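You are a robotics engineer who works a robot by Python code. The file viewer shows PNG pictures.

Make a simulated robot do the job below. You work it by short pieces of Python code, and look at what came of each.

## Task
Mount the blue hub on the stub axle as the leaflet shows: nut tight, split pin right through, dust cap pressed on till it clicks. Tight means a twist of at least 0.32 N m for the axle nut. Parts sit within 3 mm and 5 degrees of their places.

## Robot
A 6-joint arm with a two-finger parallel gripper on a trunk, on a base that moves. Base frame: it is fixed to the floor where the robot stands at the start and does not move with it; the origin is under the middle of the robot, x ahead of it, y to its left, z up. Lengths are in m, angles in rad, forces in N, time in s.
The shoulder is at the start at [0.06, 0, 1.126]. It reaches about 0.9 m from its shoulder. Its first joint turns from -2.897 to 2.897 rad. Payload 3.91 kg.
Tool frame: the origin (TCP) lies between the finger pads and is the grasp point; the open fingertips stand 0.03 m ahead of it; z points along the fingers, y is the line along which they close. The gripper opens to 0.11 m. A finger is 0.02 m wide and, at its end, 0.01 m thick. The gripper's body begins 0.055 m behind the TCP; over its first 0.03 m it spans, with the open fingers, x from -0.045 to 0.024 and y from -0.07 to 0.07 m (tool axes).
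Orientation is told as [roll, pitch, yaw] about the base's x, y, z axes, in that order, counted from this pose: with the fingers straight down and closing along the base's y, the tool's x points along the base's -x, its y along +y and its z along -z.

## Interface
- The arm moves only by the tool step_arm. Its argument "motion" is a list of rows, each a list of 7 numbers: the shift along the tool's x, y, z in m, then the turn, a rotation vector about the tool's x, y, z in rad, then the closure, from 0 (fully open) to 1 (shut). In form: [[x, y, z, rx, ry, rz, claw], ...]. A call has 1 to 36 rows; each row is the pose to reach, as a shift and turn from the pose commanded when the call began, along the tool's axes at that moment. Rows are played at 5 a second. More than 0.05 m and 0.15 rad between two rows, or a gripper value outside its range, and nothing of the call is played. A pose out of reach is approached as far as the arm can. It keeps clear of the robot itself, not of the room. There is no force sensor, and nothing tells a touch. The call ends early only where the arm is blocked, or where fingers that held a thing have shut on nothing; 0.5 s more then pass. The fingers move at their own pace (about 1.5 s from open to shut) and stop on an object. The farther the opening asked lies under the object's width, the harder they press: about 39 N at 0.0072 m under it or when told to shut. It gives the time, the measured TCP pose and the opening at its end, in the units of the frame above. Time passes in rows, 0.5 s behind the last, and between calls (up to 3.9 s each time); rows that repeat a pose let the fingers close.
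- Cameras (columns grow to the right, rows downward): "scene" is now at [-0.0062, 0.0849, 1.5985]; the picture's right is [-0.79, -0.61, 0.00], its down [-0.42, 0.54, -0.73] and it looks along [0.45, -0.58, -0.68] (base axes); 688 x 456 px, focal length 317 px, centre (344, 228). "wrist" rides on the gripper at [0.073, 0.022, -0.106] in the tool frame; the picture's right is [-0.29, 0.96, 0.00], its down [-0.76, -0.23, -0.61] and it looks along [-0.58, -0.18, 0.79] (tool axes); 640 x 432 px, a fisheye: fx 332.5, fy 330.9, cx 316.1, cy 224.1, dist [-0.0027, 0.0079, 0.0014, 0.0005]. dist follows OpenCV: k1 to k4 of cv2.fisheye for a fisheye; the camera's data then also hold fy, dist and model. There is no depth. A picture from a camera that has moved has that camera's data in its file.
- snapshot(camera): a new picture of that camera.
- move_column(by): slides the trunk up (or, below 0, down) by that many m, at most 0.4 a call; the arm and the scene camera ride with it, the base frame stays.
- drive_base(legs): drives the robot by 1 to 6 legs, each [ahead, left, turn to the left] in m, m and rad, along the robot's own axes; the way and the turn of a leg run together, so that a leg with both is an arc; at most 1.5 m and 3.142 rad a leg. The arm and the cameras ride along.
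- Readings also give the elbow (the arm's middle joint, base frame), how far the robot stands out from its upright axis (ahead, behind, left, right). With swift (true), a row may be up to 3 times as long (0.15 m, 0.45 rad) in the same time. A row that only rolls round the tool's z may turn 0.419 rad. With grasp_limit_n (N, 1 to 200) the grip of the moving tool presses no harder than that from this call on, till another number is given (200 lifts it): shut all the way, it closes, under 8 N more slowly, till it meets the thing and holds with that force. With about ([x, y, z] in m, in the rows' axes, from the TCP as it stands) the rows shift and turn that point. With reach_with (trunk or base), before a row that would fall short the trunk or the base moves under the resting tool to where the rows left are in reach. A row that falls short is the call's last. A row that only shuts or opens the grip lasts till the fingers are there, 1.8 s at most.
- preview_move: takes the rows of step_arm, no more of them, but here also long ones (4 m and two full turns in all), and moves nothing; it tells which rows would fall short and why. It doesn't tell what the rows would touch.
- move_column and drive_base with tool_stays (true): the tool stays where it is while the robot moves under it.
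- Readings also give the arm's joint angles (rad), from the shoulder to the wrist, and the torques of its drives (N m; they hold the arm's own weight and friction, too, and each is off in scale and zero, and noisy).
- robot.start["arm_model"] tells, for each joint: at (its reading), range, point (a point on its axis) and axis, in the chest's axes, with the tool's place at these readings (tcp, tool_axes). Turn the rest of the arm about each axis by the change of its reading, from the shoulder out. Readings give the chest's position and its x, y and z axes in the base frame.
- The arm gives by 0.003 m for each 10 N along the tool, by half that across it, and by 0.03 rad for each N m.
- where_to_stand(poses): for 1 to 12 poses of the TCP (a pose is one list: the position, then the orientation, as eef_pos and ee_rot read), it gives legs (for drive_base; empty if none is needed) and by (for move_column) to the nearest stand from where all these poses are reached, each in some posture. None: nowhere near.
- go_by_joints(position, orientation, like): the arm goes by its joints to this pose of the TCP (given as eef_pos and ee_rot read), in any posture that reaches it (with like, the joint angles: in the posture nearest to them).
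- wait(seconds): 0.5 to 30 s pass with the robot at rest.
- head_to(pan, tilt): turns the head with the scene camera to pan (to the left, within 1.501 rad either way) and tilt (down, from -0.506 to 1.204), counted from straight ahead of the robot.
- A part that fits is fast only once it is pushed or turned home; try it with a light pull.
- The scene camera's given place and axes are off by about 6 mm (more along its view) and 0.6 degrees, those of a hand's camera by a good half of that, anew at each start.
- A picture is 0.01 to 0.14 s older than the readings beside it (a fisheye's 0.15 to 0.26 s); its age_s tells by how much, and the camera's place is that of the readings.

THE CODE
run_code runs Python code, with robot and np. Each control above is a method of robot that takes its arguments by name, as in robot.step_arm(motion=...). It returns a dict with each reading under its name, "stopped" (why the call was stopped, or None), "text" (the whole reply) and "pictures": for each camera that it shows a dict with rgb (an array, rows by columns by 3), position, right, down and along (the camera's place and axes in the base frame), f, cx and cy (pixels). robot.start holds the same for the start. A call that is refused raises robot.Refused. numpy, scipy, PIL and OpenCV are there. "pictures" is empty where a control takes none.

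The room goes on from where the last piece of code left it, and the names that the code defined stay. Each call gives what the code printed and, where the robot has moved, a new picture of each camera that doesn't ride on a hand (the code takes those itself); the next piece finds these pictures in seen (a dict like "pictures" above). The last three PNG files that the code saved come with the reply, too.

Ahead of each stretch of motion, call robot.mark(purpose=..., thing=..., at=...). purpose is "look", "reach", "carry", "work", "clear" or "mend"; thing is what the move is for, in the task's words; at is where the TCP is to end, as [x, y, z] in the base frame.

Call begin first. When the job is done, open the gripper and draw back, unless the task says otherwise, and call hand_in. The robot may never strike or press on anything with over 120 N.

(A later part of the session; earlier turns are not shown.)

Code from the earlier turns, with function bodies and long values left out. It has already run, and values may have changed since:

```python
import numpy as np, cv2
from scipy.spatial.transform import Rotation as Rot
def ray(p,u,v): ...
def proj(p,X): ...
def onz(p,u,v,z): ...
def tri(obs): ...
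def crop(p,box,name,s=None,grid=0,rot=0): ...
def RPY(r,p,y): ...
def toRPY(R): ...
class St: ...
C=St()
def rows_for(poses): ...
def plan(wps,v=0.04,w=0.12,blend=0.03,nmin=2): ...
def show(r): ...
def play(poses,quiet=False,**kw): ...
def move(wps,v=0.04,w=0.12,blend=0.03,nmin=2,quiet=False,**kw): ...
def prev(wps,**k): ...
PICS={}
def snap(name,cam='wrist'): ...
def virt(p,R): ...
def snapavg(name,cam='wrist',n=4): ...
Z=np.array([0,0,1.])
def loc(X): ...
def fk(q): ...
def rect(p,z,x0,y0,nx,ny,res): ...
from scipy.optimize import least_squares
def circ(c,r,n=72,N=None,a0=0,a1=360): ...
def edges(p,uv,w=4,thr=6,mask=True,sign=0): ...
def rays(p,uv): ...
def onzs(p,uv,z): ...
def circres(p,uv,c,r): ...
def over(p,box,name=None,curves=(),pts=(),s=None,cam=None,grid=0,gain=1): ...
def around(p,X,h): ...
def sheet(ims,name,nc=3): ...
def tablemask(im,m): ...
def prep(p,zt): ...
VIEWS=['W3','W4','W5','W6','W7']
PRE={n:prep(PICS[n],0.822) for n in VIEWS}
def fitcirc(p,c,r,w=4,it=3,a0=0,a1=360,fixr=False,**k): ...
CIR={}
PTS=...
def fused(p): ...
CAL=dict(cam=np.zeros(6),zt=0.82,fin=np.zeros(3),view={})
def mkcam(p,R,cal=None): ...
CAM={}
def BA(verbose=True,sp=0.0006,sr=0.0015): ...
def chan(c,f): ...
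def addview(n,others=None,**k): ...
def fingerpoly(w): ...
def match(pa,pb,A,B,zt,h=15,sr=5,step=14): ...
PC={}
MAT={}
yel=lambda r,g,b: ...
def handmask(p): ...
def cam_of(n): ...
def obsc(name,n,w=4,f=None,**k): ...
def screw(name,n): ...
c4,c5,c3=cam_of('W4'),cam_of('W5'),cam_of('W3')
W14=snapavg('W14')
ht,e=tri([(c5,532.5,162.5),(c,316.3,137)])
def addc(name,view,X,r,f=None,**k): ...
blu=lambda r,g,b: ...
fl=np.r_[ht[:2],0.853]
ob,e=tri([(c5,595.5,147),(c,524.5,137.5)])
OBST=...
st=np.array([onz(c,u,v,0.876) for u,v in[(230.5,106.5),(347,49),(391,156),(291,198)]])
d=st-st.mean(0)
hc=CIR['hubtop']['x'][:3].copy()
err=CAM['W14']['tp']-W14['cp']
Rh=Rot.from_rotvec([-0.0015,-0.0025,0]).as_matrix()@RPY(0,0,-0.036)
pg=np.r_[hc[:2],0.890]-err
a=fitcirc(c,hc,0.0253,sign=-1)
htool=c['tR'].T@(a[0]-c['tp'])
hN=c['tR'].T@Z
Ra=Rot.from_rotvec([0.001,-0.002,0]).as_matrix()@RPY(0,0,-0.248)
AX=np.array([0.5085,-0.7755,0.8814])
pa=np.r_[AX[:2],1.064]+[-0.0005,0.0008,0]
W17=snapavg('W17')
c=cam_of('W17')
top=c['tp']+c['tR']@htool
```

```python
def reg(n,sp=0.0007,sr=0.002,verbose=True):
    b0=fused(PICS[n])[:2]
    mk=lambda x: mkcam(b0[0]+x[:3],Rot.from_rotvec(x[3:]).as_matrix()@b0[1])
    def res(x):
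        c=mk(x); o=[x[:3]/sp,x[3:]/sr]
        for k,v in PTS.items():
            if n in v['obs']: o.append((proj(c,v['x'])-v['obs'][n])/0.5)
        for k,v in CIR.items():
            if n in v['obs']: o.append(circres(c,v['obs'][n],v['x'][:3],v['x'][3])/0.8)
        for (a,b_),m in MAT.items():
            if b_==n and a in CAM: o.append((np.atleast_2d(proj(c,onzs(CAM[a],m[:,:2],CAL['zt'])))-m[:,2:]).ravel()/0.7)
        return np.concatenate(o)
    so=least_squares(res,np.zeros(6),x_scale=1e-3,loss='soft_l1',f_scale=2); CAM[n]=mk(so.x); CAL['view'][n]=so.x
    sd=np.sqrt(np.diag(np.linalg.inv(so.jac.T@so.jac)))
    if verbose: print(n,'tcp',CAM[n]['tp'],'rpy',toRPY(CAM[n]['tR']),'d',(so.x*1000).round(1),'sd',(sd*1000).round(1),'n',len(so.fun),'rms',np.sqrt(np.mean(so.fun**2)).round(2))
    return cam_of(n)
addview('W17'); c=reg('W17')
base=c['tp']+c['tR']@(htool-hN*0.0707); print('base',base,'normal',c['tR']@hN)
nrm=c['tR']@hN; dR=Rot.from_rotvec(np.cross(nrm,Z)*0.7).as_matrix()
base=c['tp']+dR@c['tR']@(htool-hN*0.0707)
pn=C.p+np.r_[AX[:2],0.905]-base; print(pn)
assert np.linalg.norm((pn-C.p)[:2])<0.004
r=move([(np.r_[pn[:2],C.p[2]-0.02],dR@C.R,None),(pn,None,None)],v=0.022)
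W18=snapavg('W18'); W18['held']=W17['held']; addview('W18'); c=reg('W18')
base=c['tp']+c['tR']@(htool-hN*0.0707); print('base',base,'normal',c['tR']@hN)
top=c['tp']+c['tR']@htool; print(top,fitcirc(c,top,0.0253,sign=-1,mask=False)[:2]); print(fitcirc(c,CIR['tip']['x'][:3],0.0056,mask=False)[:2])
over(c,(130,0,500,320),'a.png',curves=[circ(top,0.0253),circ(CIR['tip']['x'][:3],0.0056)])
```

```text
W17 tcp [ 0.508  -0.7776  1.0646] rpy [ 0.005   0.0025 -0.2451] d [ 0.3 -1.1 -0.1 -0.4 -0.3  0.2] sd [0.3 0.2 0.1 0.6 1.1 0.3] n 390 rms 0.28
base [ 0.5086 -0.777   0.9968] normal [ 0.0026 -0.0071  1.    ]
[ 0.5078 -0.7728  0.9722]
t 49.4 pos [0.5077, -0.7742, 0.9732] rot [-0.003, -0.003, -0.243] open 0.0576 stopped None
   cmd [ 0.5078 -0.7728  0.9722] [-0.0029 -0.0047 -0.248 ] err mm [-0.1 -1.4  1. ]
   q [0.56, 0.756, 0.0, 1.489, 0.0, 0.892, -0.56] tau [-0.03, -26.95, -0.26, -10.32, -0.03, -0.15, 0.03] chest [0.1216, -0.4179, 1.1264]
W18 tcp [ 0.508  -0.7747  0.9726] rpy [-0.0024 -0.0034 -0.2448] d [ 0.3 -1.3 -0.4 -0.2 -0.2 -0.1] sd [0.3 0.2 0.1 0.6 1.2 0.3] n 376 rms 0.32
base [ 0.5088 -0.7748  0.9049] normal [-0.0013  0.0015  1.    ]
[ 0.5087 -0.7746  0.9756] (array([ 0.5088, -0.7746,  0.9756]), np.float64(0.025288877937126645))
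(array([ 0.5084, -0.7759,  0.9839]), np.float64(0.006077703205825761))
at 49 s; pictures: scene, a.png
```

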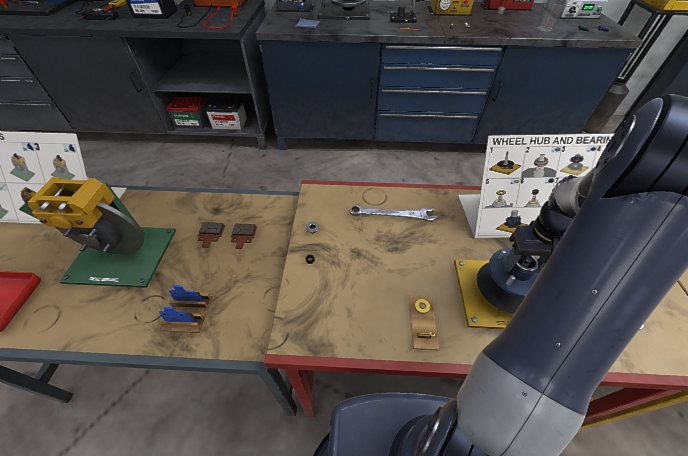

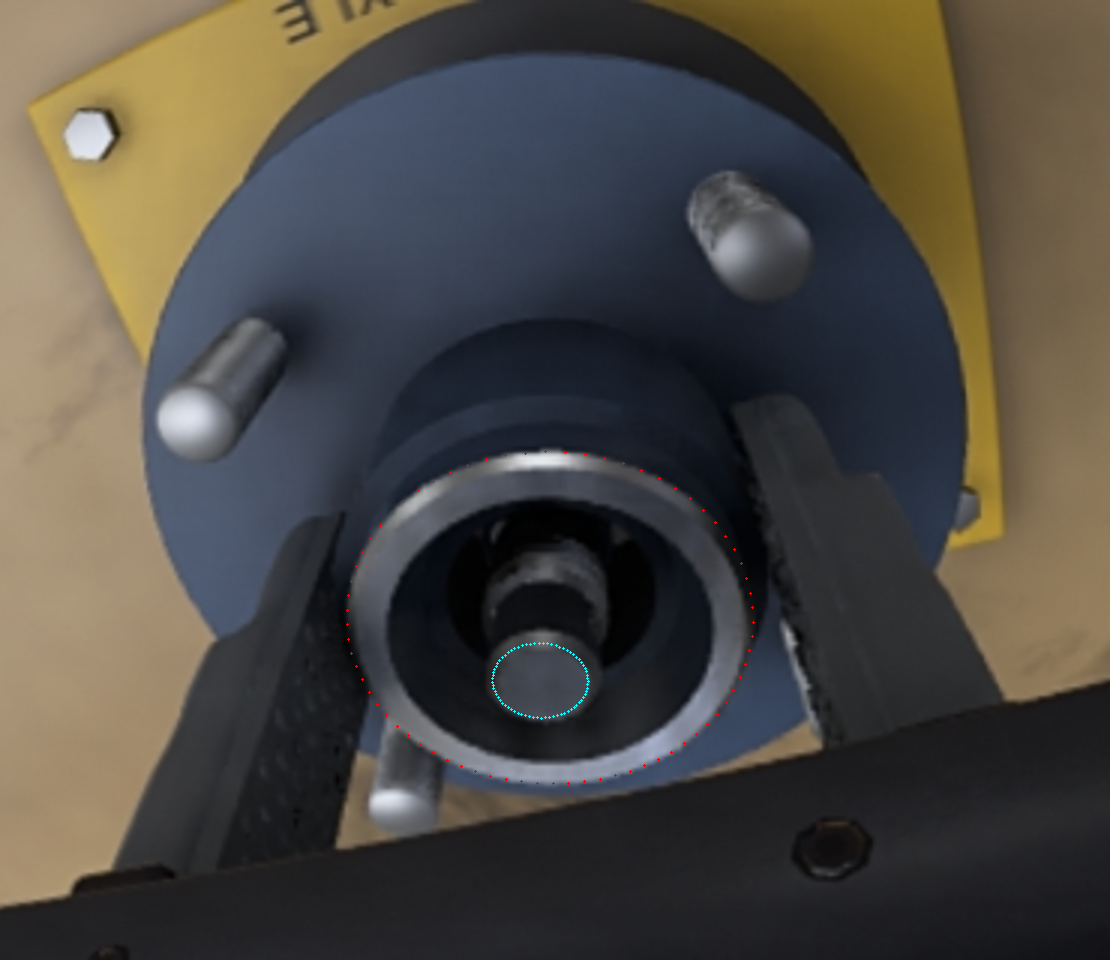

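```python
pn=C.p+np.array([-0.0003,-0.0006,0.8785-0.9049])
r=move([(C.p+[-0.0003,-0.0006,-0.005],None,None),(pn,None,None)],v=0.006)
W19=snapavg('W19'); W19['held']=W17['held']; addview('W19'); c=reg('W19')
base=c['tp']+c['tR']@(htool-hN*0.0707); print('base',base,'normal',c['tR']@hN)
top=c['tp']+c['tR']@htool; print(top,fitcirc(c,top,0.0253,sign=-1,mask=False)[:2])
over(c,(130,0,500,320),'a.png',curves=[circ(top,0.0253),circ(CIR['tip']['x'][:3],0.0056)],gain=1.4)
```

```text
t 50.8 pos [0.5073, -0.7745, 0.9458] rot [-0.001, -0.003, -0.243] open 0.0576 stopped None
   cmd [ 0.5075 -0.7734  0.9458] [-0.0029 -0.0047 -0.248 ] err mm [-0.2 -1.1 -0. ]
   q [0.564, 0.808, 0.0, 1.496, 0.0, 0.833, -0.564] tau [0.46, -27.35, -0.25, -9.82, 0.0, 0.0, -0.03] chest [0.1217, -0.418, 1.1264]
W19 tcp [ 0.5068 -0.7742  0.9477] rpy [-0.0024 -0.004  -0.2447] d [ 0.3  0.2  1.4 -1.  -0.7 -0.4] sd [0.2 0.2 0.1 0.6 1.1 0.3] n 424 rms 0.33
base [ 0.5077 -0.7742  0.8799] normal [-0.0018  0.0017  1.    ]
[ 0.5076 -0.7741  0.9506] (array([ 0.5076, -0.7741,  0.9506]), np.float64(0.025224263883460652))
at 51 s; pictures: scene, a.png
```

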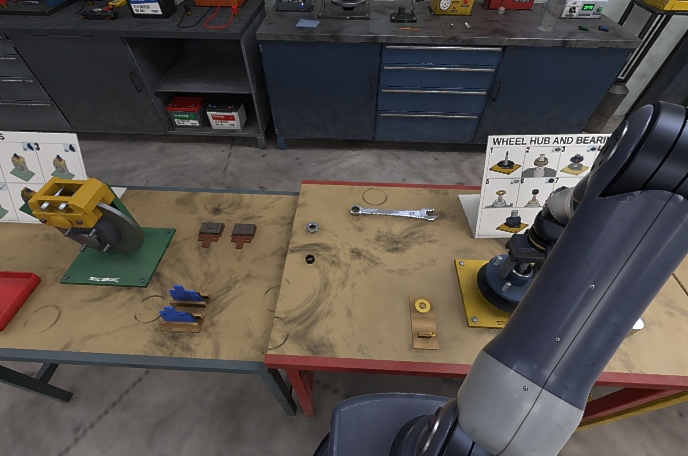

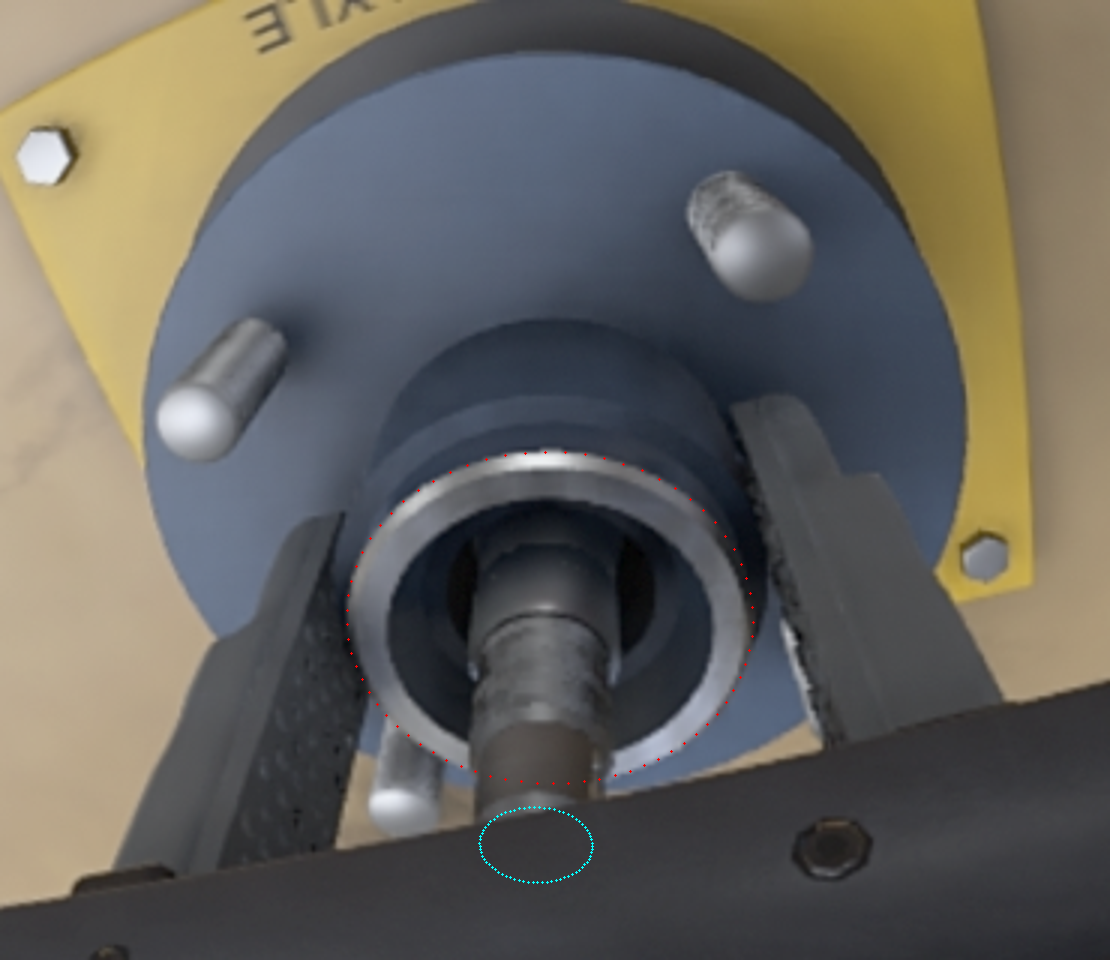

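```python
r=move([(C.p+[0.0008,-0.0012,-0.0035],None,None)],v=0.006)
W20=snapavg('W20'); W20['held']=W17['held']; addview('W20'); c=reg('W20')
base=c['tp']+c['tR']@(htool-hN*0.0707); print('base',base,'normal',c['tR']@hN)
top=c['tp']+c['tR']@htool; print(top,fitcirc(c,top,0.0253,sign=-1,mask=False)[:2])
```

```text
t 51.5 pos [0.5083, -0.7757, 0.9459] rot [-0.001, -0.001, -0.245] open 0.0576 stopped None
   cmd [ 0.5083 -0.7746  0.9423] [-0.0029 -0.0047 -0.248 ] err mm [ 0.  -1.1  3.6]
   q [0.564, 0.815, 0.0, 1.487, 0.002, 0.838, -0.564] tau [1.25, -23.75, -0.14, -9.31, -0.19, -0.63, -0.04] chest [0.1212, -0.4175, 1.1266]
W20 tcp [ 0.5074 -0.7752  0.9458] rpy [-0.0005 -0.0018 -0.2441] d [-0.4  0.1 -0.1 -1.1 -0.5  0.7] sd [0.2 0.2 0.1 0.5 1.  0.3] n 470 rms 0.34
base [ 0.5082 -0.7751  0.878 ] normal [-0.0001 -0.0007  1.    ]
[ 0.5082 -0.7752  0.9487] (array([ 0.5081, -0.7752,  0.9487]), np.float64(0.02520666047931594))
at 52 s; pictures: scene
```

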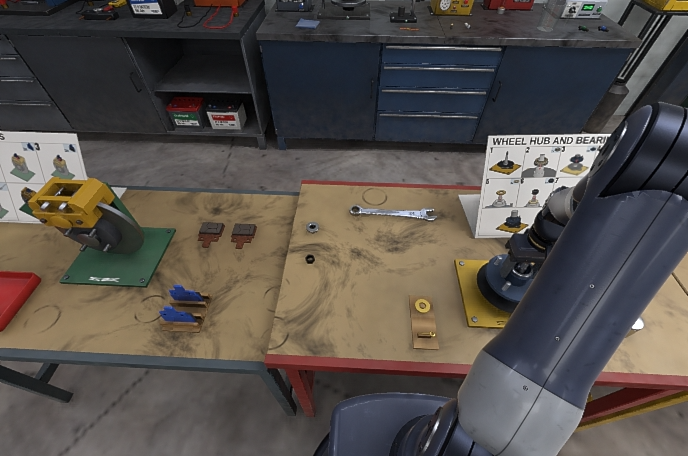

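```python
ob=CIR['outer']['x'][:3].copy()
robot.mark(purpose='clear',thing='blue hub',at=list(map(float,C.p+[0,0,0.09])))
p0,R0_=C.p.copy(),C.R.copy(); C.g=0.35
r=play([(p0,R0_,0.35)]+plan([(p0+[0,0,0.09],None,0.35)]))
W21=snapavg('W21')
robot.mark(purpose='reach',thing='outer bearing',at=list(map(float,np.r_[ob[:2],0.86])))
Ro=Rot.from_rotvec([0,-0.003,0]).as_matrix()@RPY(0,0,0.0)
r=move([(C.p+[0.08,0.12,0.0],RPY(0,0,-0.18),0.4),(np.r_[ob[:2],0.905],Ro,0.47)],blend=0.08)
W22=snapavg('W22'); crop(W22,(0,0,640,432),'a.png',s=2,grid=40); crop(W21,(180,0,460,240),'b.png',s=3)
```

```text
t 53.2 pos [0.5085, -0.7762, 1.0336] rot [-0.001, 0.001, -0.245] open 0.0718 stopped None
   cmd [ 0.5083 -0.7746  1.0323] [-0.0029 -0.0047 -0.248 ] err mm [ 0.2 -1.6  1.3]
   q [0.564, 0.66, 0.0, 1.433, 0.0, 1.049, -0.565] tau [-0.08, -18.25, -0.17, -6.32, -0.04, 0.08, 0.06] chest [0.1217, -0.4179, 1.1259]
t 57.4 pos [0.8274, -0.3104, 0.9057] rot [-0.003, -0.003, -0.003] open 0.06 stopped None
   cmd [ 0.8287 -0.3102  0.905 ] [ 0.    -0.003  0.   ] err mm [-1.3 -0.2  0.7]
   q [-0.431, 1.33, 0.0, 0.546, -0.003, 1.262, 0.19] tau [0.42, -26.87, -0.44, -7.24, 0.05, -0.1, -0.02] chest [0.1215, -0.4159, 1.1263]
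at 57 s; pictures: scene, a.png, b.png
```

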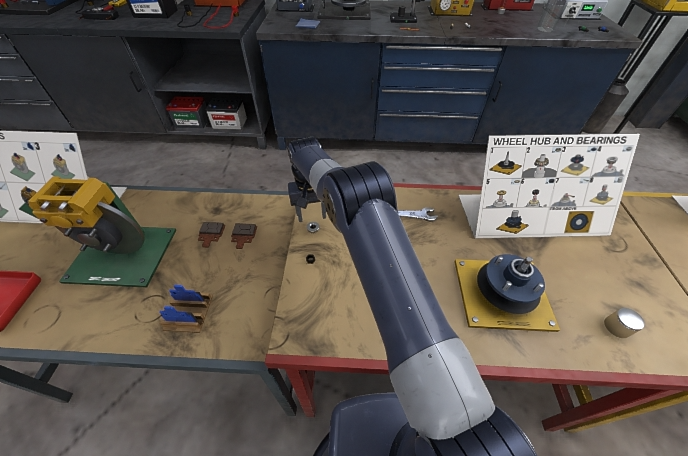

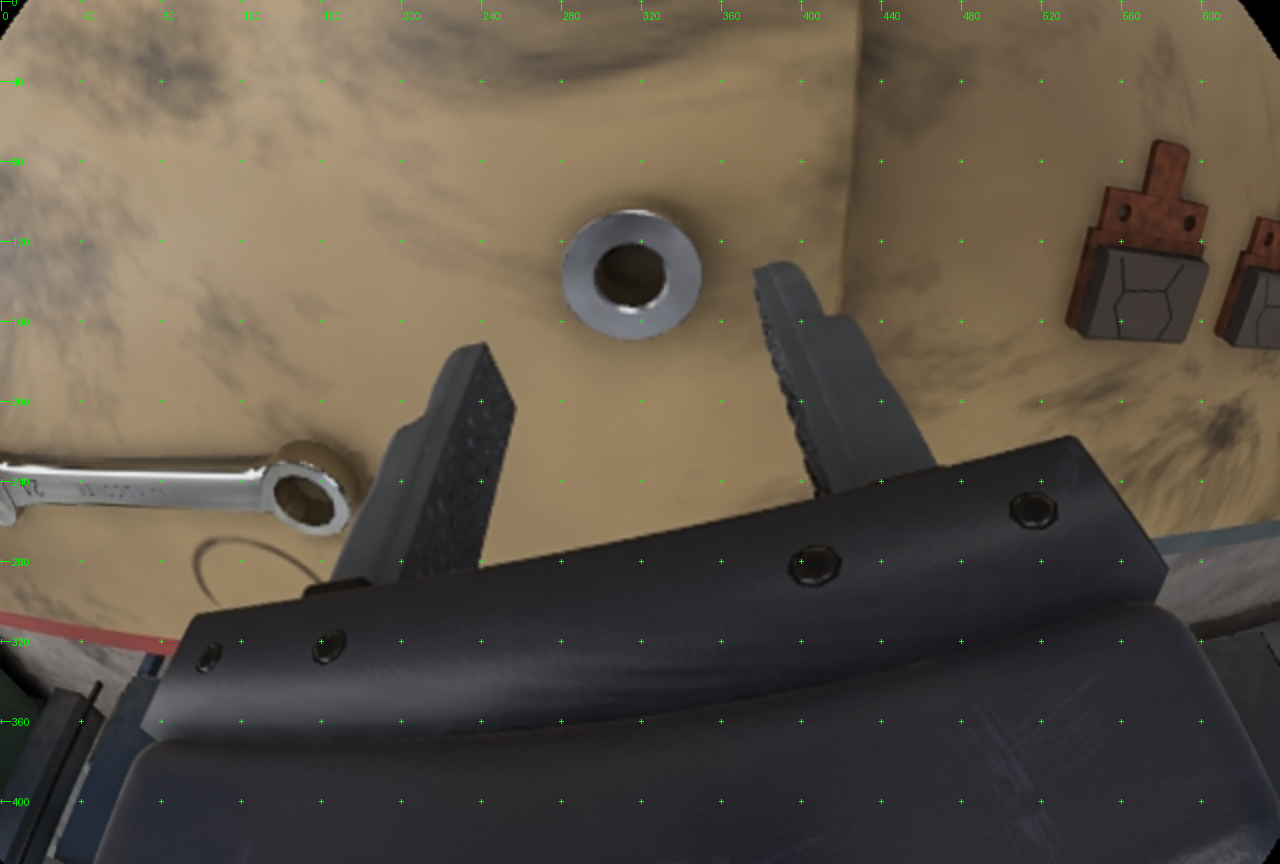

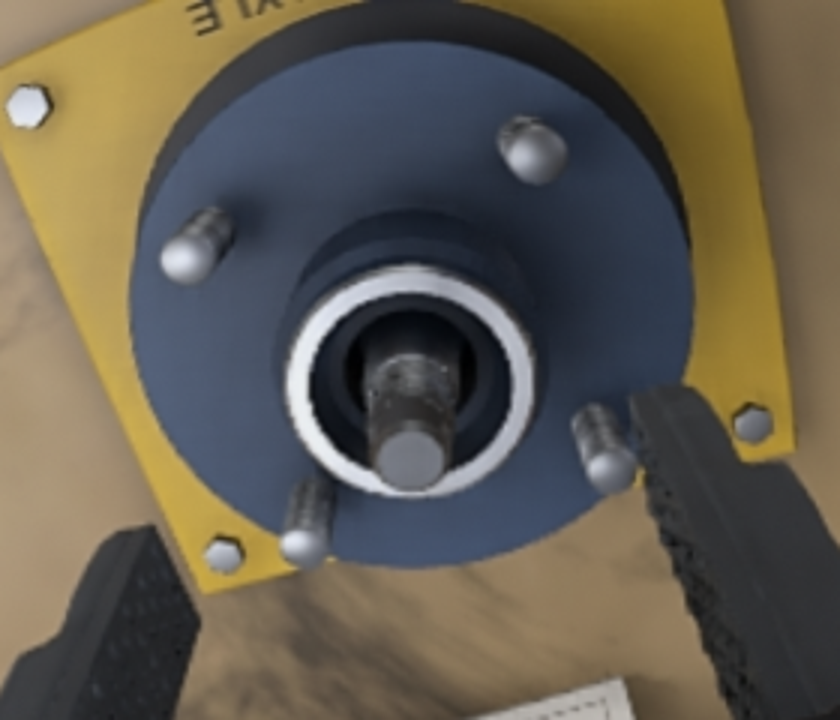

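```python
c=cam_of('W21'); W21['held']=proj(c,circ([*AX[:2],0.91],0.078,24)).astype(np.int32)
addview('W21'); c=reg('W21'); print('hub top',fitcirc(c,[*AX[:2],0.9487],0.0247,sign=-1,mask=False)[:2],fitcirc(c,[*AX[:2],0.9487],0.0205,sign=1,mask=False)[:2],'tip',fitcirc(c,CIR['tip']['x'][:3],0.0056,mask=False,w=2)[:2])
addview('W22'); obsc('outer','W22',f=blu,sign=-1)
keep=VIEWS[:]; VIEWS[:]=[n for n in keep if n not in('W18','W19','W20')]
MAT={k:v for k,v in MAT.items() if k[0] in VIEWS and k[1] in VIEWS}
for n in('W18','W19','W20'): PC.pop(n,None)
BA(False); ob=CIR['outer']['x'][:3].copy(); print(CIR['outer']['x'],CIR['tip']['x'],CIR['shoulder']['x'])
c=cam_of('W22'); print('bore',fitcirc(c,ob,0.01,sign=1)[:2])
err=c['tp']-W22['cp']; print(err)
pg=np.r_[ob[:2],ob[2]+0.0225]-err
r=move([(pg,None,0.52)],v=0.02)
W23=snapavg('W23'); addview('W23'); obsc('outer','W23',f=blu,sign=-1,w=6,mask=False); c=reg('W23')
print('bearing in tool',c['tR'].T@(ob-c['tp']))
over(c,(200,60,440,260),'a.png',curves=[circ(ob,0.02)])
```

```text
W21 tcp [ 0.5076 -0.7766  1.0322] rpy [ 0.     -0.0005 -0.2445] d [-0.3 -0.1 -1.  -0.7 -1.3 -0.6] sd [0.3 0.2 0.1 0.4 1.  0.2] n 582 rms 0.25
hub top (array([ 0.5096, -0.7763,  0.9487]), np.float64(0.024496725395344573)) (array([ 0.5095, -0.7762,  0.9487]), np.float64(0.020251034277774575)) tip (array([ 0.5094, -0.7758,  0.9839]), np.float64(0.0057789462035720465))
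outer W22 d mm [0.7 0.1 0. ] r 0.01984 / 0.01984 59
cam [-0.0056  0.0008  0.0026 -0.004  -0.0039 -0.0059] sd [0.0004 0.0002 0.0006 0.0009 0.0007 0.0007] zt 0.8215 0.0006 fin [-0.0003  0.0008 -0.0015]
[ 0.8288 -0.3101  0.8368  0.0198] [ 0.5087 -0.7756  0.9841  0.0056] [ 0.5083 -0.7753  0.8815  0.0211]
bore (array([ 0.8282, -0.3102,  0.8368]), np.float64(0.009881873754900619))
[-0.0018  0.0001  0.0013]
t 58.6 pos [0.83, -0.3126, 0.8588] rot [0.003, 0.001, -0.002] open 0.0536 stopped None
   cmd [ 0.8306 -0.3101  0.8579] [ 0.    -0.003  0.   ] err mm [-0.6 -2.5  0.9]
   q [-0.426, 1.422, 0.0, 0.504, 0.005, 1.213, 0.182] tau [0.66, -26.72, -0.27, -7.56, -0.02, -0.08, -0.02] chest [0.1216, -0.4159, 1.1263]
outer W23 d mm [-0.6  1.7  0. ] r 0.01936 / 0.01984 59
W23 tcp [ 0.8285 -0.3133  0.8623] rpy [ 0.0044  0.0007 -0.0015] d [-1.3 -1.2  3.4  0.6  0.6  0.4] sd [0.1 0.1 0.2 1.9 1.9 1.3] n 107 rms 0.77
bearing in tool [-0.0003  0.0032  0.0256]
at 59 s; pictures: scene, a.png
```

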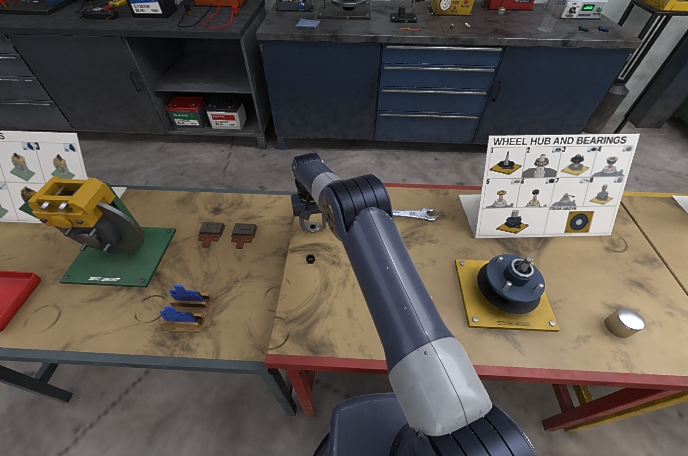

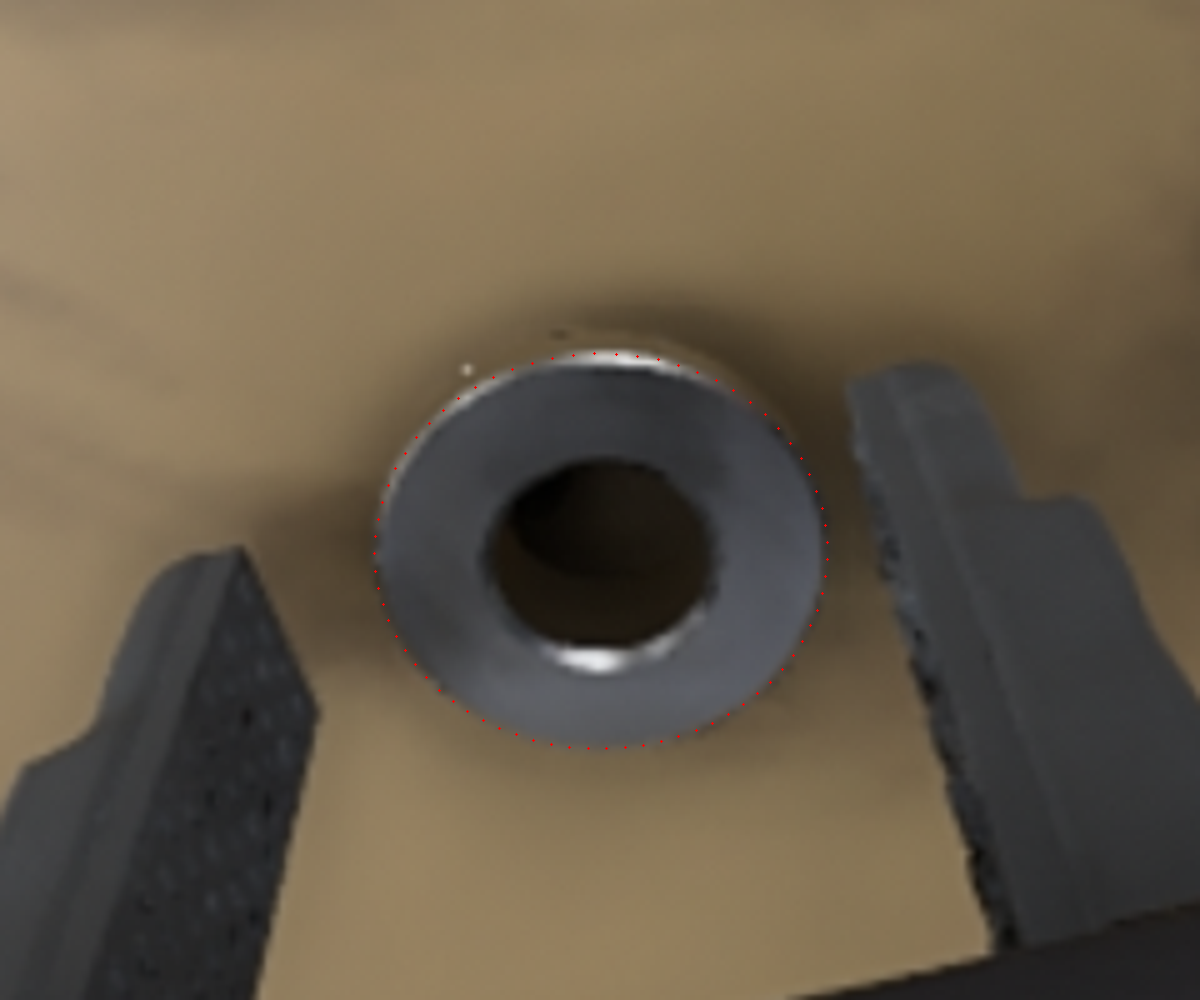

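```python
CIR['outer']['obs'].pop('W23'); c=reg('W23')
pq=C.p+[-0.0006,0.002,-0.0003]
r=play([(pq,C.R,0.56),(pq,C.R,1.0)],grasp_limit_n=15)
W24=snapavg('W24'); addview('W24'); c=reg('W24'); a=fitcirc(chan(c,blu),ob,0.0196,sign=-1,w=5,mask=False); print(a[:2])
otool=c['tR'].T@(a[0]-c['tp']); oN=c['tR'].T@Z; print(otool,oN)
assert 0.035<r['opening']<0.043
Ra=Rot.from_rotvec([0.0,-0.002,0]).as_matrix()@RPY(0,0,-0.5)
pa=np.r_[AX[:2],0.984+0.0155+0.006]-Ra@otool+[0.0003,0.0012,0]
robot.mark(purpose='carry',thing='outer bearing',at=[0.508,-0.775,0.978])
r=move([(C.p+[-0.015,-0.01,0.09],None,None),(pa+[0.05,0.08,0.025],RPY(0,0,-0.43),None),(pa+[0,0,0.022],Ra,None),(pa,Ra,None)],blend=0.08)
c=None
W25=snapavg('W25'); c=cam_of('W25'); W25['held']=proj(c,circ([*AX[:2],0.91],0.078,24)).astype(np.int32); addview('W25'); c=reg('W25')
top=c['tp']+c['tR']@otool; print(top,fitcirc(chan(c,blu),top,0.0196,sign=-1,mask=False)[:2],c['tR']@oN)
over(c,(200,60,440,260),'a.png',curves=[circ(top,0.0196),circ(CIR['tip']['x'][:3],0.0056),circ([*AX[:2],0.9487],0.025)])
```

```text
W23 tcp [ 0.8285 -0.3133  0.8617] rpy [ 0.0033  0.0007 -0.0004] d [-1.3 -1.2  2.8 -0.5  0.6  1.5] sd [0.1 0.1 0.4 2.  2.  1.6] n 48 rms 0.98
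t 59.8 pos [0.829, -0.31, 0.8573] rot [0.001, -0.004, -0.005] open 0.0394 stopped None
   cmd [ 0.83   -0.3081  0.8576] [ 0.    -0.003  0.   ] err mm [-1.  -1.9 -0.3]
   q [-0.429, 1.417, 0.0, 0.513, 0.0, 1.204, 0.188] tau [0.42, -25.84, -0.13, -7.56, 0.05, 0.07, -0.04] chest [0.1215, -0.4159, 1.1263]
W24 tcp [ 0.8287 -0.3117  0.8582] rpy [ 0.0011 -0.0052 -0.0029] d [-0.7 -1.3 -0.4  0.3 -0.1  0.9] sd [0.1 0.1 0.3 1.9 2.  1.3] n 74 rms 0.61
(array([ 0.8286, -0.3115,  0.8368]), np.float64(0.01987360429454889))
[0.0003 0.0002 0.0214] [-0.0052  0.0011 -1.    ]
t 64.6 pos [0.5093, -0.7745, 1.0272] rot [-0.002, 0.002, -0.494] open 0.0394 stopped None
   cmd [ 0.5089 -0.7746  1.0269] [ 0.001  -0.0018 -0.5   ] err mm [0.4 0.1 0.3]
   q [0.56, 0.67, 0.0, 1.436, -0.002, 1.035, -0.309] tau [-0.1, -18.48, -0.33, -6.51, 0.0, -0.06, 0.06] chest [0.1199, -0.418, 1.126]
W25 tcp [ 0.5094 -0.7767  1.0269] rpy [-0.0015  0.0001 -0.4962] d [ 0.1 -0.9 -0.4 -0.5 -1.  -1. ] sd [0.2 0.2 0.1 0.6 0.9 0.3] n 478 rms 0.4
[ 0.5093 -0.7765  1.0055] (array([ 0.5095, -0.7766,  1.0055]), np.float64(0.01968415408507122)) [ 0.0059 -0.0002  1.    ]
at 65 s; pictures: scene, a.png
```

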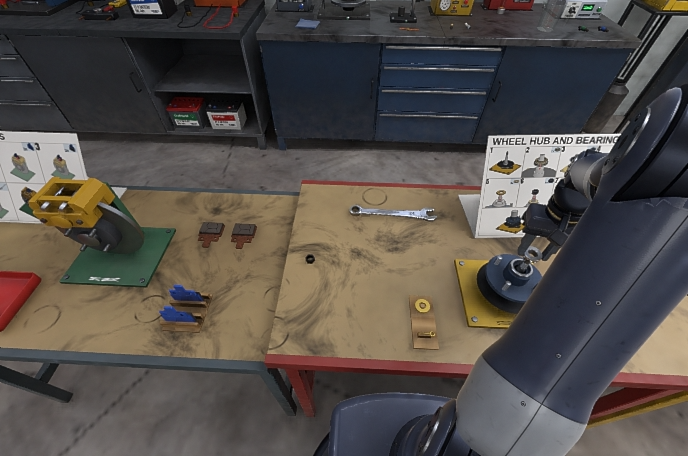

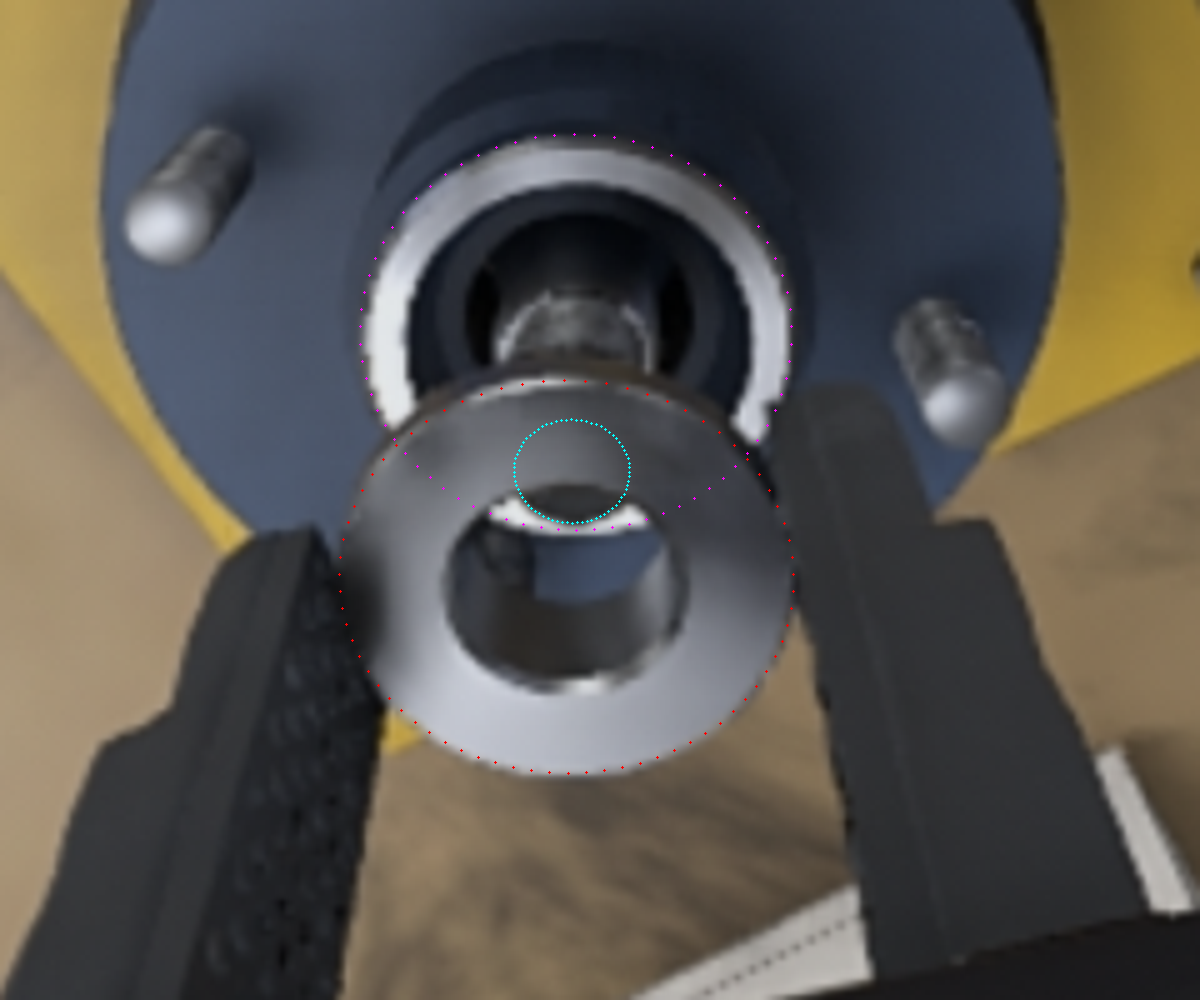

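```python
dR=Rot.from_rotvec([0,-0.003,0]).as_matrix()
r=move([(C.p+[-0.0005,0.0009,-0.004],dR@C.R,None),(C.p+[-0.0005,0.0009,-0.033],None,None)],v=0.008)
def axview(n):
    p=snapavg(n); c=cam_of(n); p['held']=cv2.convexHull(proj(c,np.vstack([circ([*AX[:2],0.91],0.078,24),circ([*AX[:2],0.99],0.03,12)])).astype(np.int32))[:,0]
    addview(n,others=REF); c=reg(n); VIEWS.remove(n); PC.pop(n); PRE.pop(n); return c
REF=['W3','W4','W5','W6','W10','W14','W17','W21']
c=axview('W26')
top=c['tp']+c['tR']@otool; print(top,fitcirc(c,top,0.0198,w=2,mask=False)[:2],c['tR']@oN,'tip',fitcirc(c,CIR['tip']['x'][:3],0.0057,mask=False,w=2.5)[:2])
over(c,(230,90,400,240),'a.png',curves=[circ(top,0.0198),circ(CIR['tip']['x'][:3],0.0056),circ([*AX[:2],0.9487],0.025)],gain=1.3)
```

```text
t 66.1 pos [0.5076, -0.7742, 0.9936] rot [-0.002, 0.002, -0.494] open 0.0394 stopped None
   cmd [ 0.5084 -0.7737  0.9939] [ 0.0024 -0.0044 -0.5   ] err mm [-0.8 -0.5 -0.3]
   q [0.56, 0.724, 0.0, 1.466, -0.002, 0.953, -0.307] tau [-0.01, -19.06, -0.28, -6.09, 0.05, -0.06, 0.04] chest [0.12, -0.4182, 1.126]
W26 tcp [ 0.5088 -0.7746  0.9959] rpy [-0.0007  0.0005 -0.496 ] d [ 0.3 -0.   2.1 -0.7 -1.1 -0.6] sd [0.2 0.2 0.1 0.7 0.9 0.3] n 382 rms 0.27
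[ 0.5087 -0.7744  0.9745] (array([ 0.5085, -0.7744,  0.9745]), np.float64(0.019844376576067885)) [ 0.0059 -0.0011  1.    ] tip (array([ 0.509 , -0.7757,  0.9841]), np.float64(0.00566242907016686))
at 66 s; pictures: scene, a.png
```

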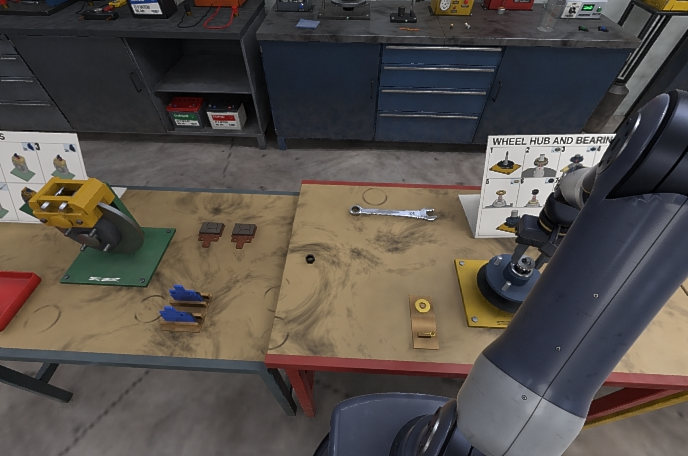

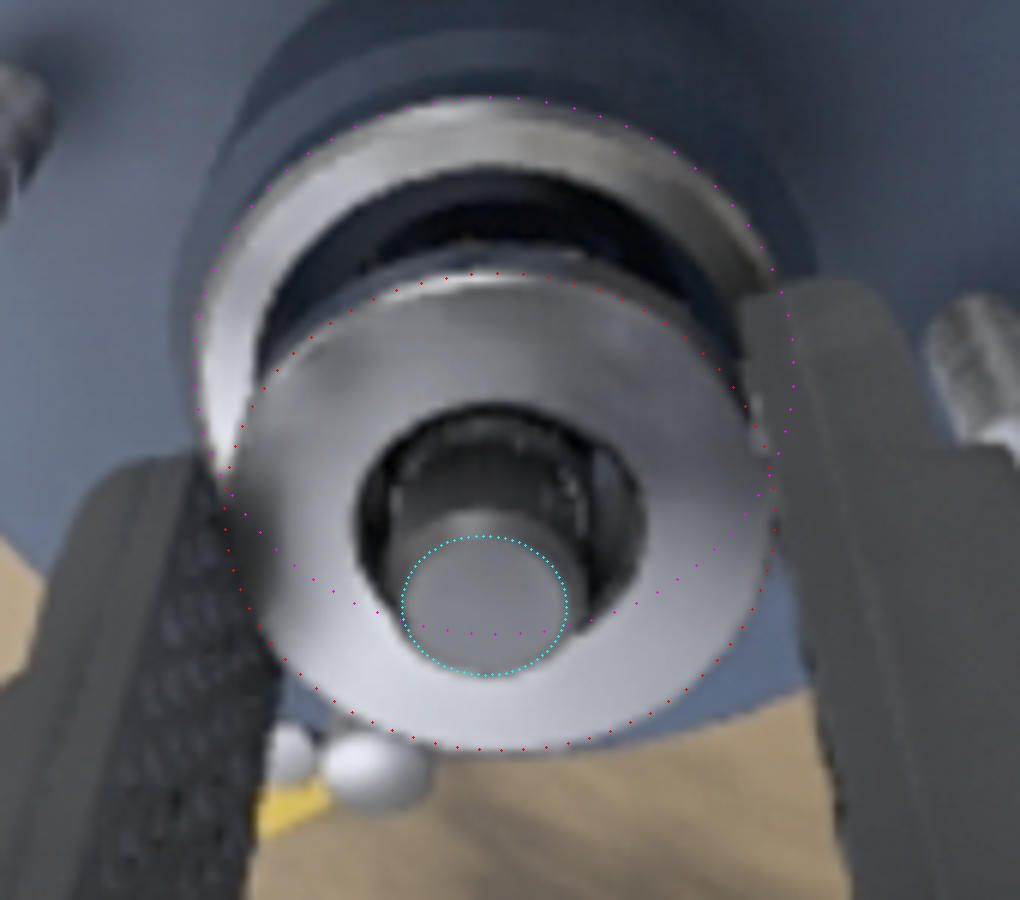

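```python
r=move([(C.p+[0.0003,-0.001,-0.003],None,None),(C.p+[0.0003,-0.001,0.978-0.9959],None,None)],v=0.005)
c=axview('W27')
top=c['tp']+c['tR']@otool; print(top,fitcirc(c,top,0.0198,w=2,mask=False)[:2],c['tR']@oN,'tip',fitcirc(c,CIR['tip']['x'][:3],0.0057,mask=False,w=2.5)[:2])
over(c,(230,100,400,270),'a.png',curves=[circ(top,0.0198),circ(CIR['tip']['x'][:3],0.0056),circ([*AX[:2],0.9487],0.025)],gain=1.3)
```

```text
t 67.4 pos [0.5096, -0.7752, 0.9778] rot [-0.001, 0.002, -0.494] open 0.0394 stopped None
   cmd [ 0.5087 -0.7747  0.976 ] [ 0.0024 -0.0044 -0.5   ] err mm [ 0.9 -0.5  1.8]
   q [0.56, 0.756, 0.0, 1.47, 0.0, 0.918, -0.311] tau [1.17, -16.69, -0.26, -6.39, -0.22, -0.53, 0.02] chest [0.1198, -0.4179, 1.1261]
W27 tcp [ 0.5086 -0.7752  0.9793] rpy [-0.001   0.     -0.4958] d [-0.8  0.2  1.1 -2.6 -0.8 -1.5] sd [0.2 0.2 0.1 0.7 0.9 0.3] n 380 rms 0.26
[ 0.5085 -0.7749  0.9579] (array([ 0.5085, -0.7749,  0.9579]), np.float64(0.01995955627955262)) [ 0.0056 -0.0006  1.    ] tip (array([ 0.5088, -0.7758,  0.9841]), np.float64(0.0054521834055647955))
at 67 s; pictures: scene, a.png
```

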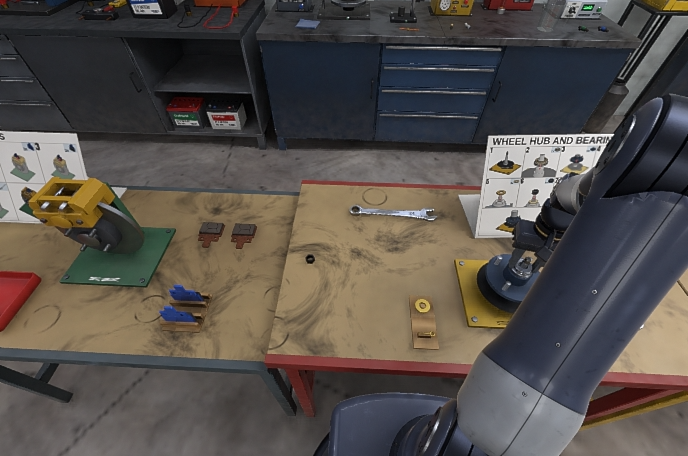

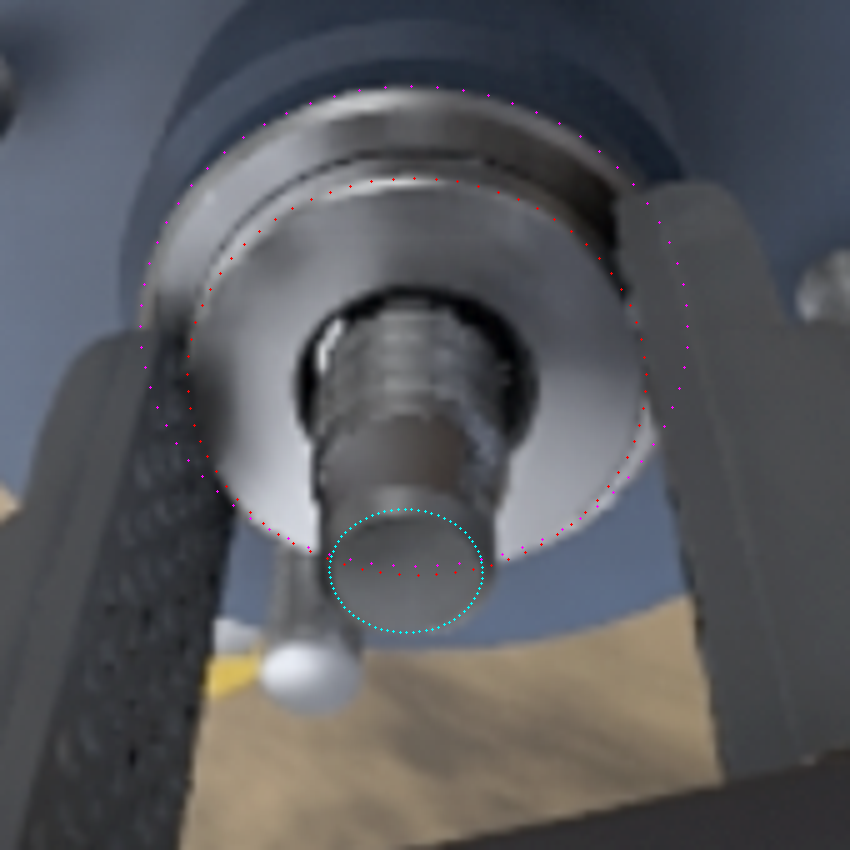

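```python
robot.mark(purpose='clear',thing='outer bearing',at=list(map(float,C.p+[0,0,0.06])))
p0,R0_=C.p.copy(),C.R.copy()
r=play([(p0+[0,0,0.002],R0_,0.52)])
c=axview('W28')
for z in (0.950,0.952,0.954,0.956): print(z,fitcirc(c,[0.5088,-0.7756,z],0.0198,w=2.5,mask=False)[:2])
over(c,(230,100,400,270),'a.png',curves=[circ([0.5088,-0.7756,0.953],0.0198),circ(CIR['tip']['x'][:3],0.0056),circ([*AX[:2],0.9487],0.025)],gain=1.3)
```

```text
t 68.2 pos [0.5088, -0.7757, 0.978] rot [0.001, -0.004, -0.501] open 0.0533 stopped None
   cmd [ 0.5087 -0.7747  0.978 ] [ 0.0024 -0.0044 -0.5   ] err mm [ 0.1 -1.   0. ]
   q [0.564, 0.752, 0.0, 1.473, 0.003, 0.913, -0.311] tau [0.1, -18.21, -0.35, -6.0, 0.01, 0.01, 0.02] chest [0.1199, -0.4181, 1.126]
W28 tcp [ 0.5084 -0.7764  0.9783] rpy [ 0.0024 -0.0044 -0.5013] d [-0.3 -0.5  0.   0.  -0.7 -0.6] sd [0.2 0.2 0.1 0.7 0.9 0.3] n 380 rms 0.27
0.95 (array([ 0.509 , -0.7752,  0.95  ]), np.float64(0.01986533895499178))
0.952 (array([ 0.5101, -0.7767,  0.952 ]), np.float64(0.020191090490342872))
0.954 (array([ 0.5093, -0.7759,  0.954 ]), np.float64(0.019892109523409106))
0.956 (array([ 0.5092, -0.776 ,  0.956 ]), np.float64(0.019866697528038))
at 68 s; pictures: scene, a.png
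```

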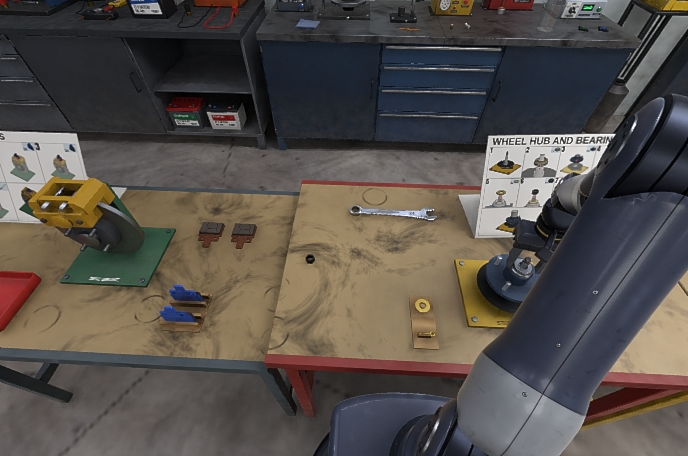

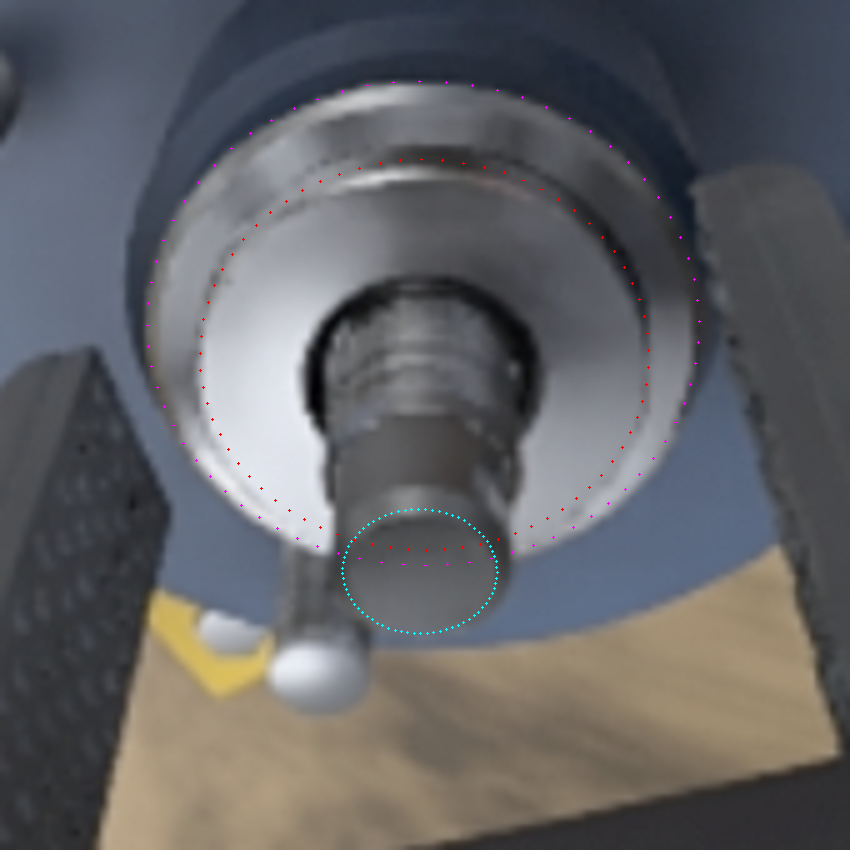

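```python
wc=CIR['washer']['x'][:3].copy()
robot.mark(purpose='reach',thing='washer',at=list(map(float,wc+[0,0,0.025])))
Rw=Rot.from_rotvec([0,-0.002,0]).as_matrix()@RPY(0,0,-0.3)
r=move([(C.p+[0,0,0.062],None,0.52),(np.r_[wc[0],wc[1]-0.07,1.01],RPY(0,0,-0.36),0.5),(np.r_[wc[:2],0.905]+[0,0.001,0],Rw,0.5)],blend=0.025)
W29=snapavg('W29'); addview('W29',others=REF+['W7']); obsc('washer','W29',f=yel,sign=-1,mask=False); c=reg('W29')
over(c,(0,0,640,432),'a.png',s=2,curves=[circ(wc,0.0187)])
over(c,around(c,wc,50),'b.png',curves=[circ(wc,0.0187)])
```

```text
t 70.8 pos [0.5091, -0.5476, 0.9063] rot [0.003, 0.001, -0.3] open 0.0533 stopped None
   cmd [ 0.5089 -0.5485  0.905 ] [ 0.0006 -0.0019 -0.3   ] err mm [0.2 0.9 1.3]
   q [0.099, 0.712, 0.0, 1.93, 0.007, 0.497, -0.049] tau [-0.19, -14.58, -0.22, -3.61, 0.07, -0.11, -0.04] chest [0.12, -0.4175, 1.1261]
washer W29 d mm [-0.8  3.7  0. ] r 0.01856 / 0.01872 56
W29 tcp [ 0.5094 -0.5521  0.9078] rpy [ 0.0021 -0.0004 -0.301 ] d [ 0.4 -3.4  1.1 -0.7 -0.  -0.5] sd [0.2 0.2 0.3 1.5 1.6 0.7] n 158 rms 0.56
at 71 s; pictures: scene, a.png, b.png
```

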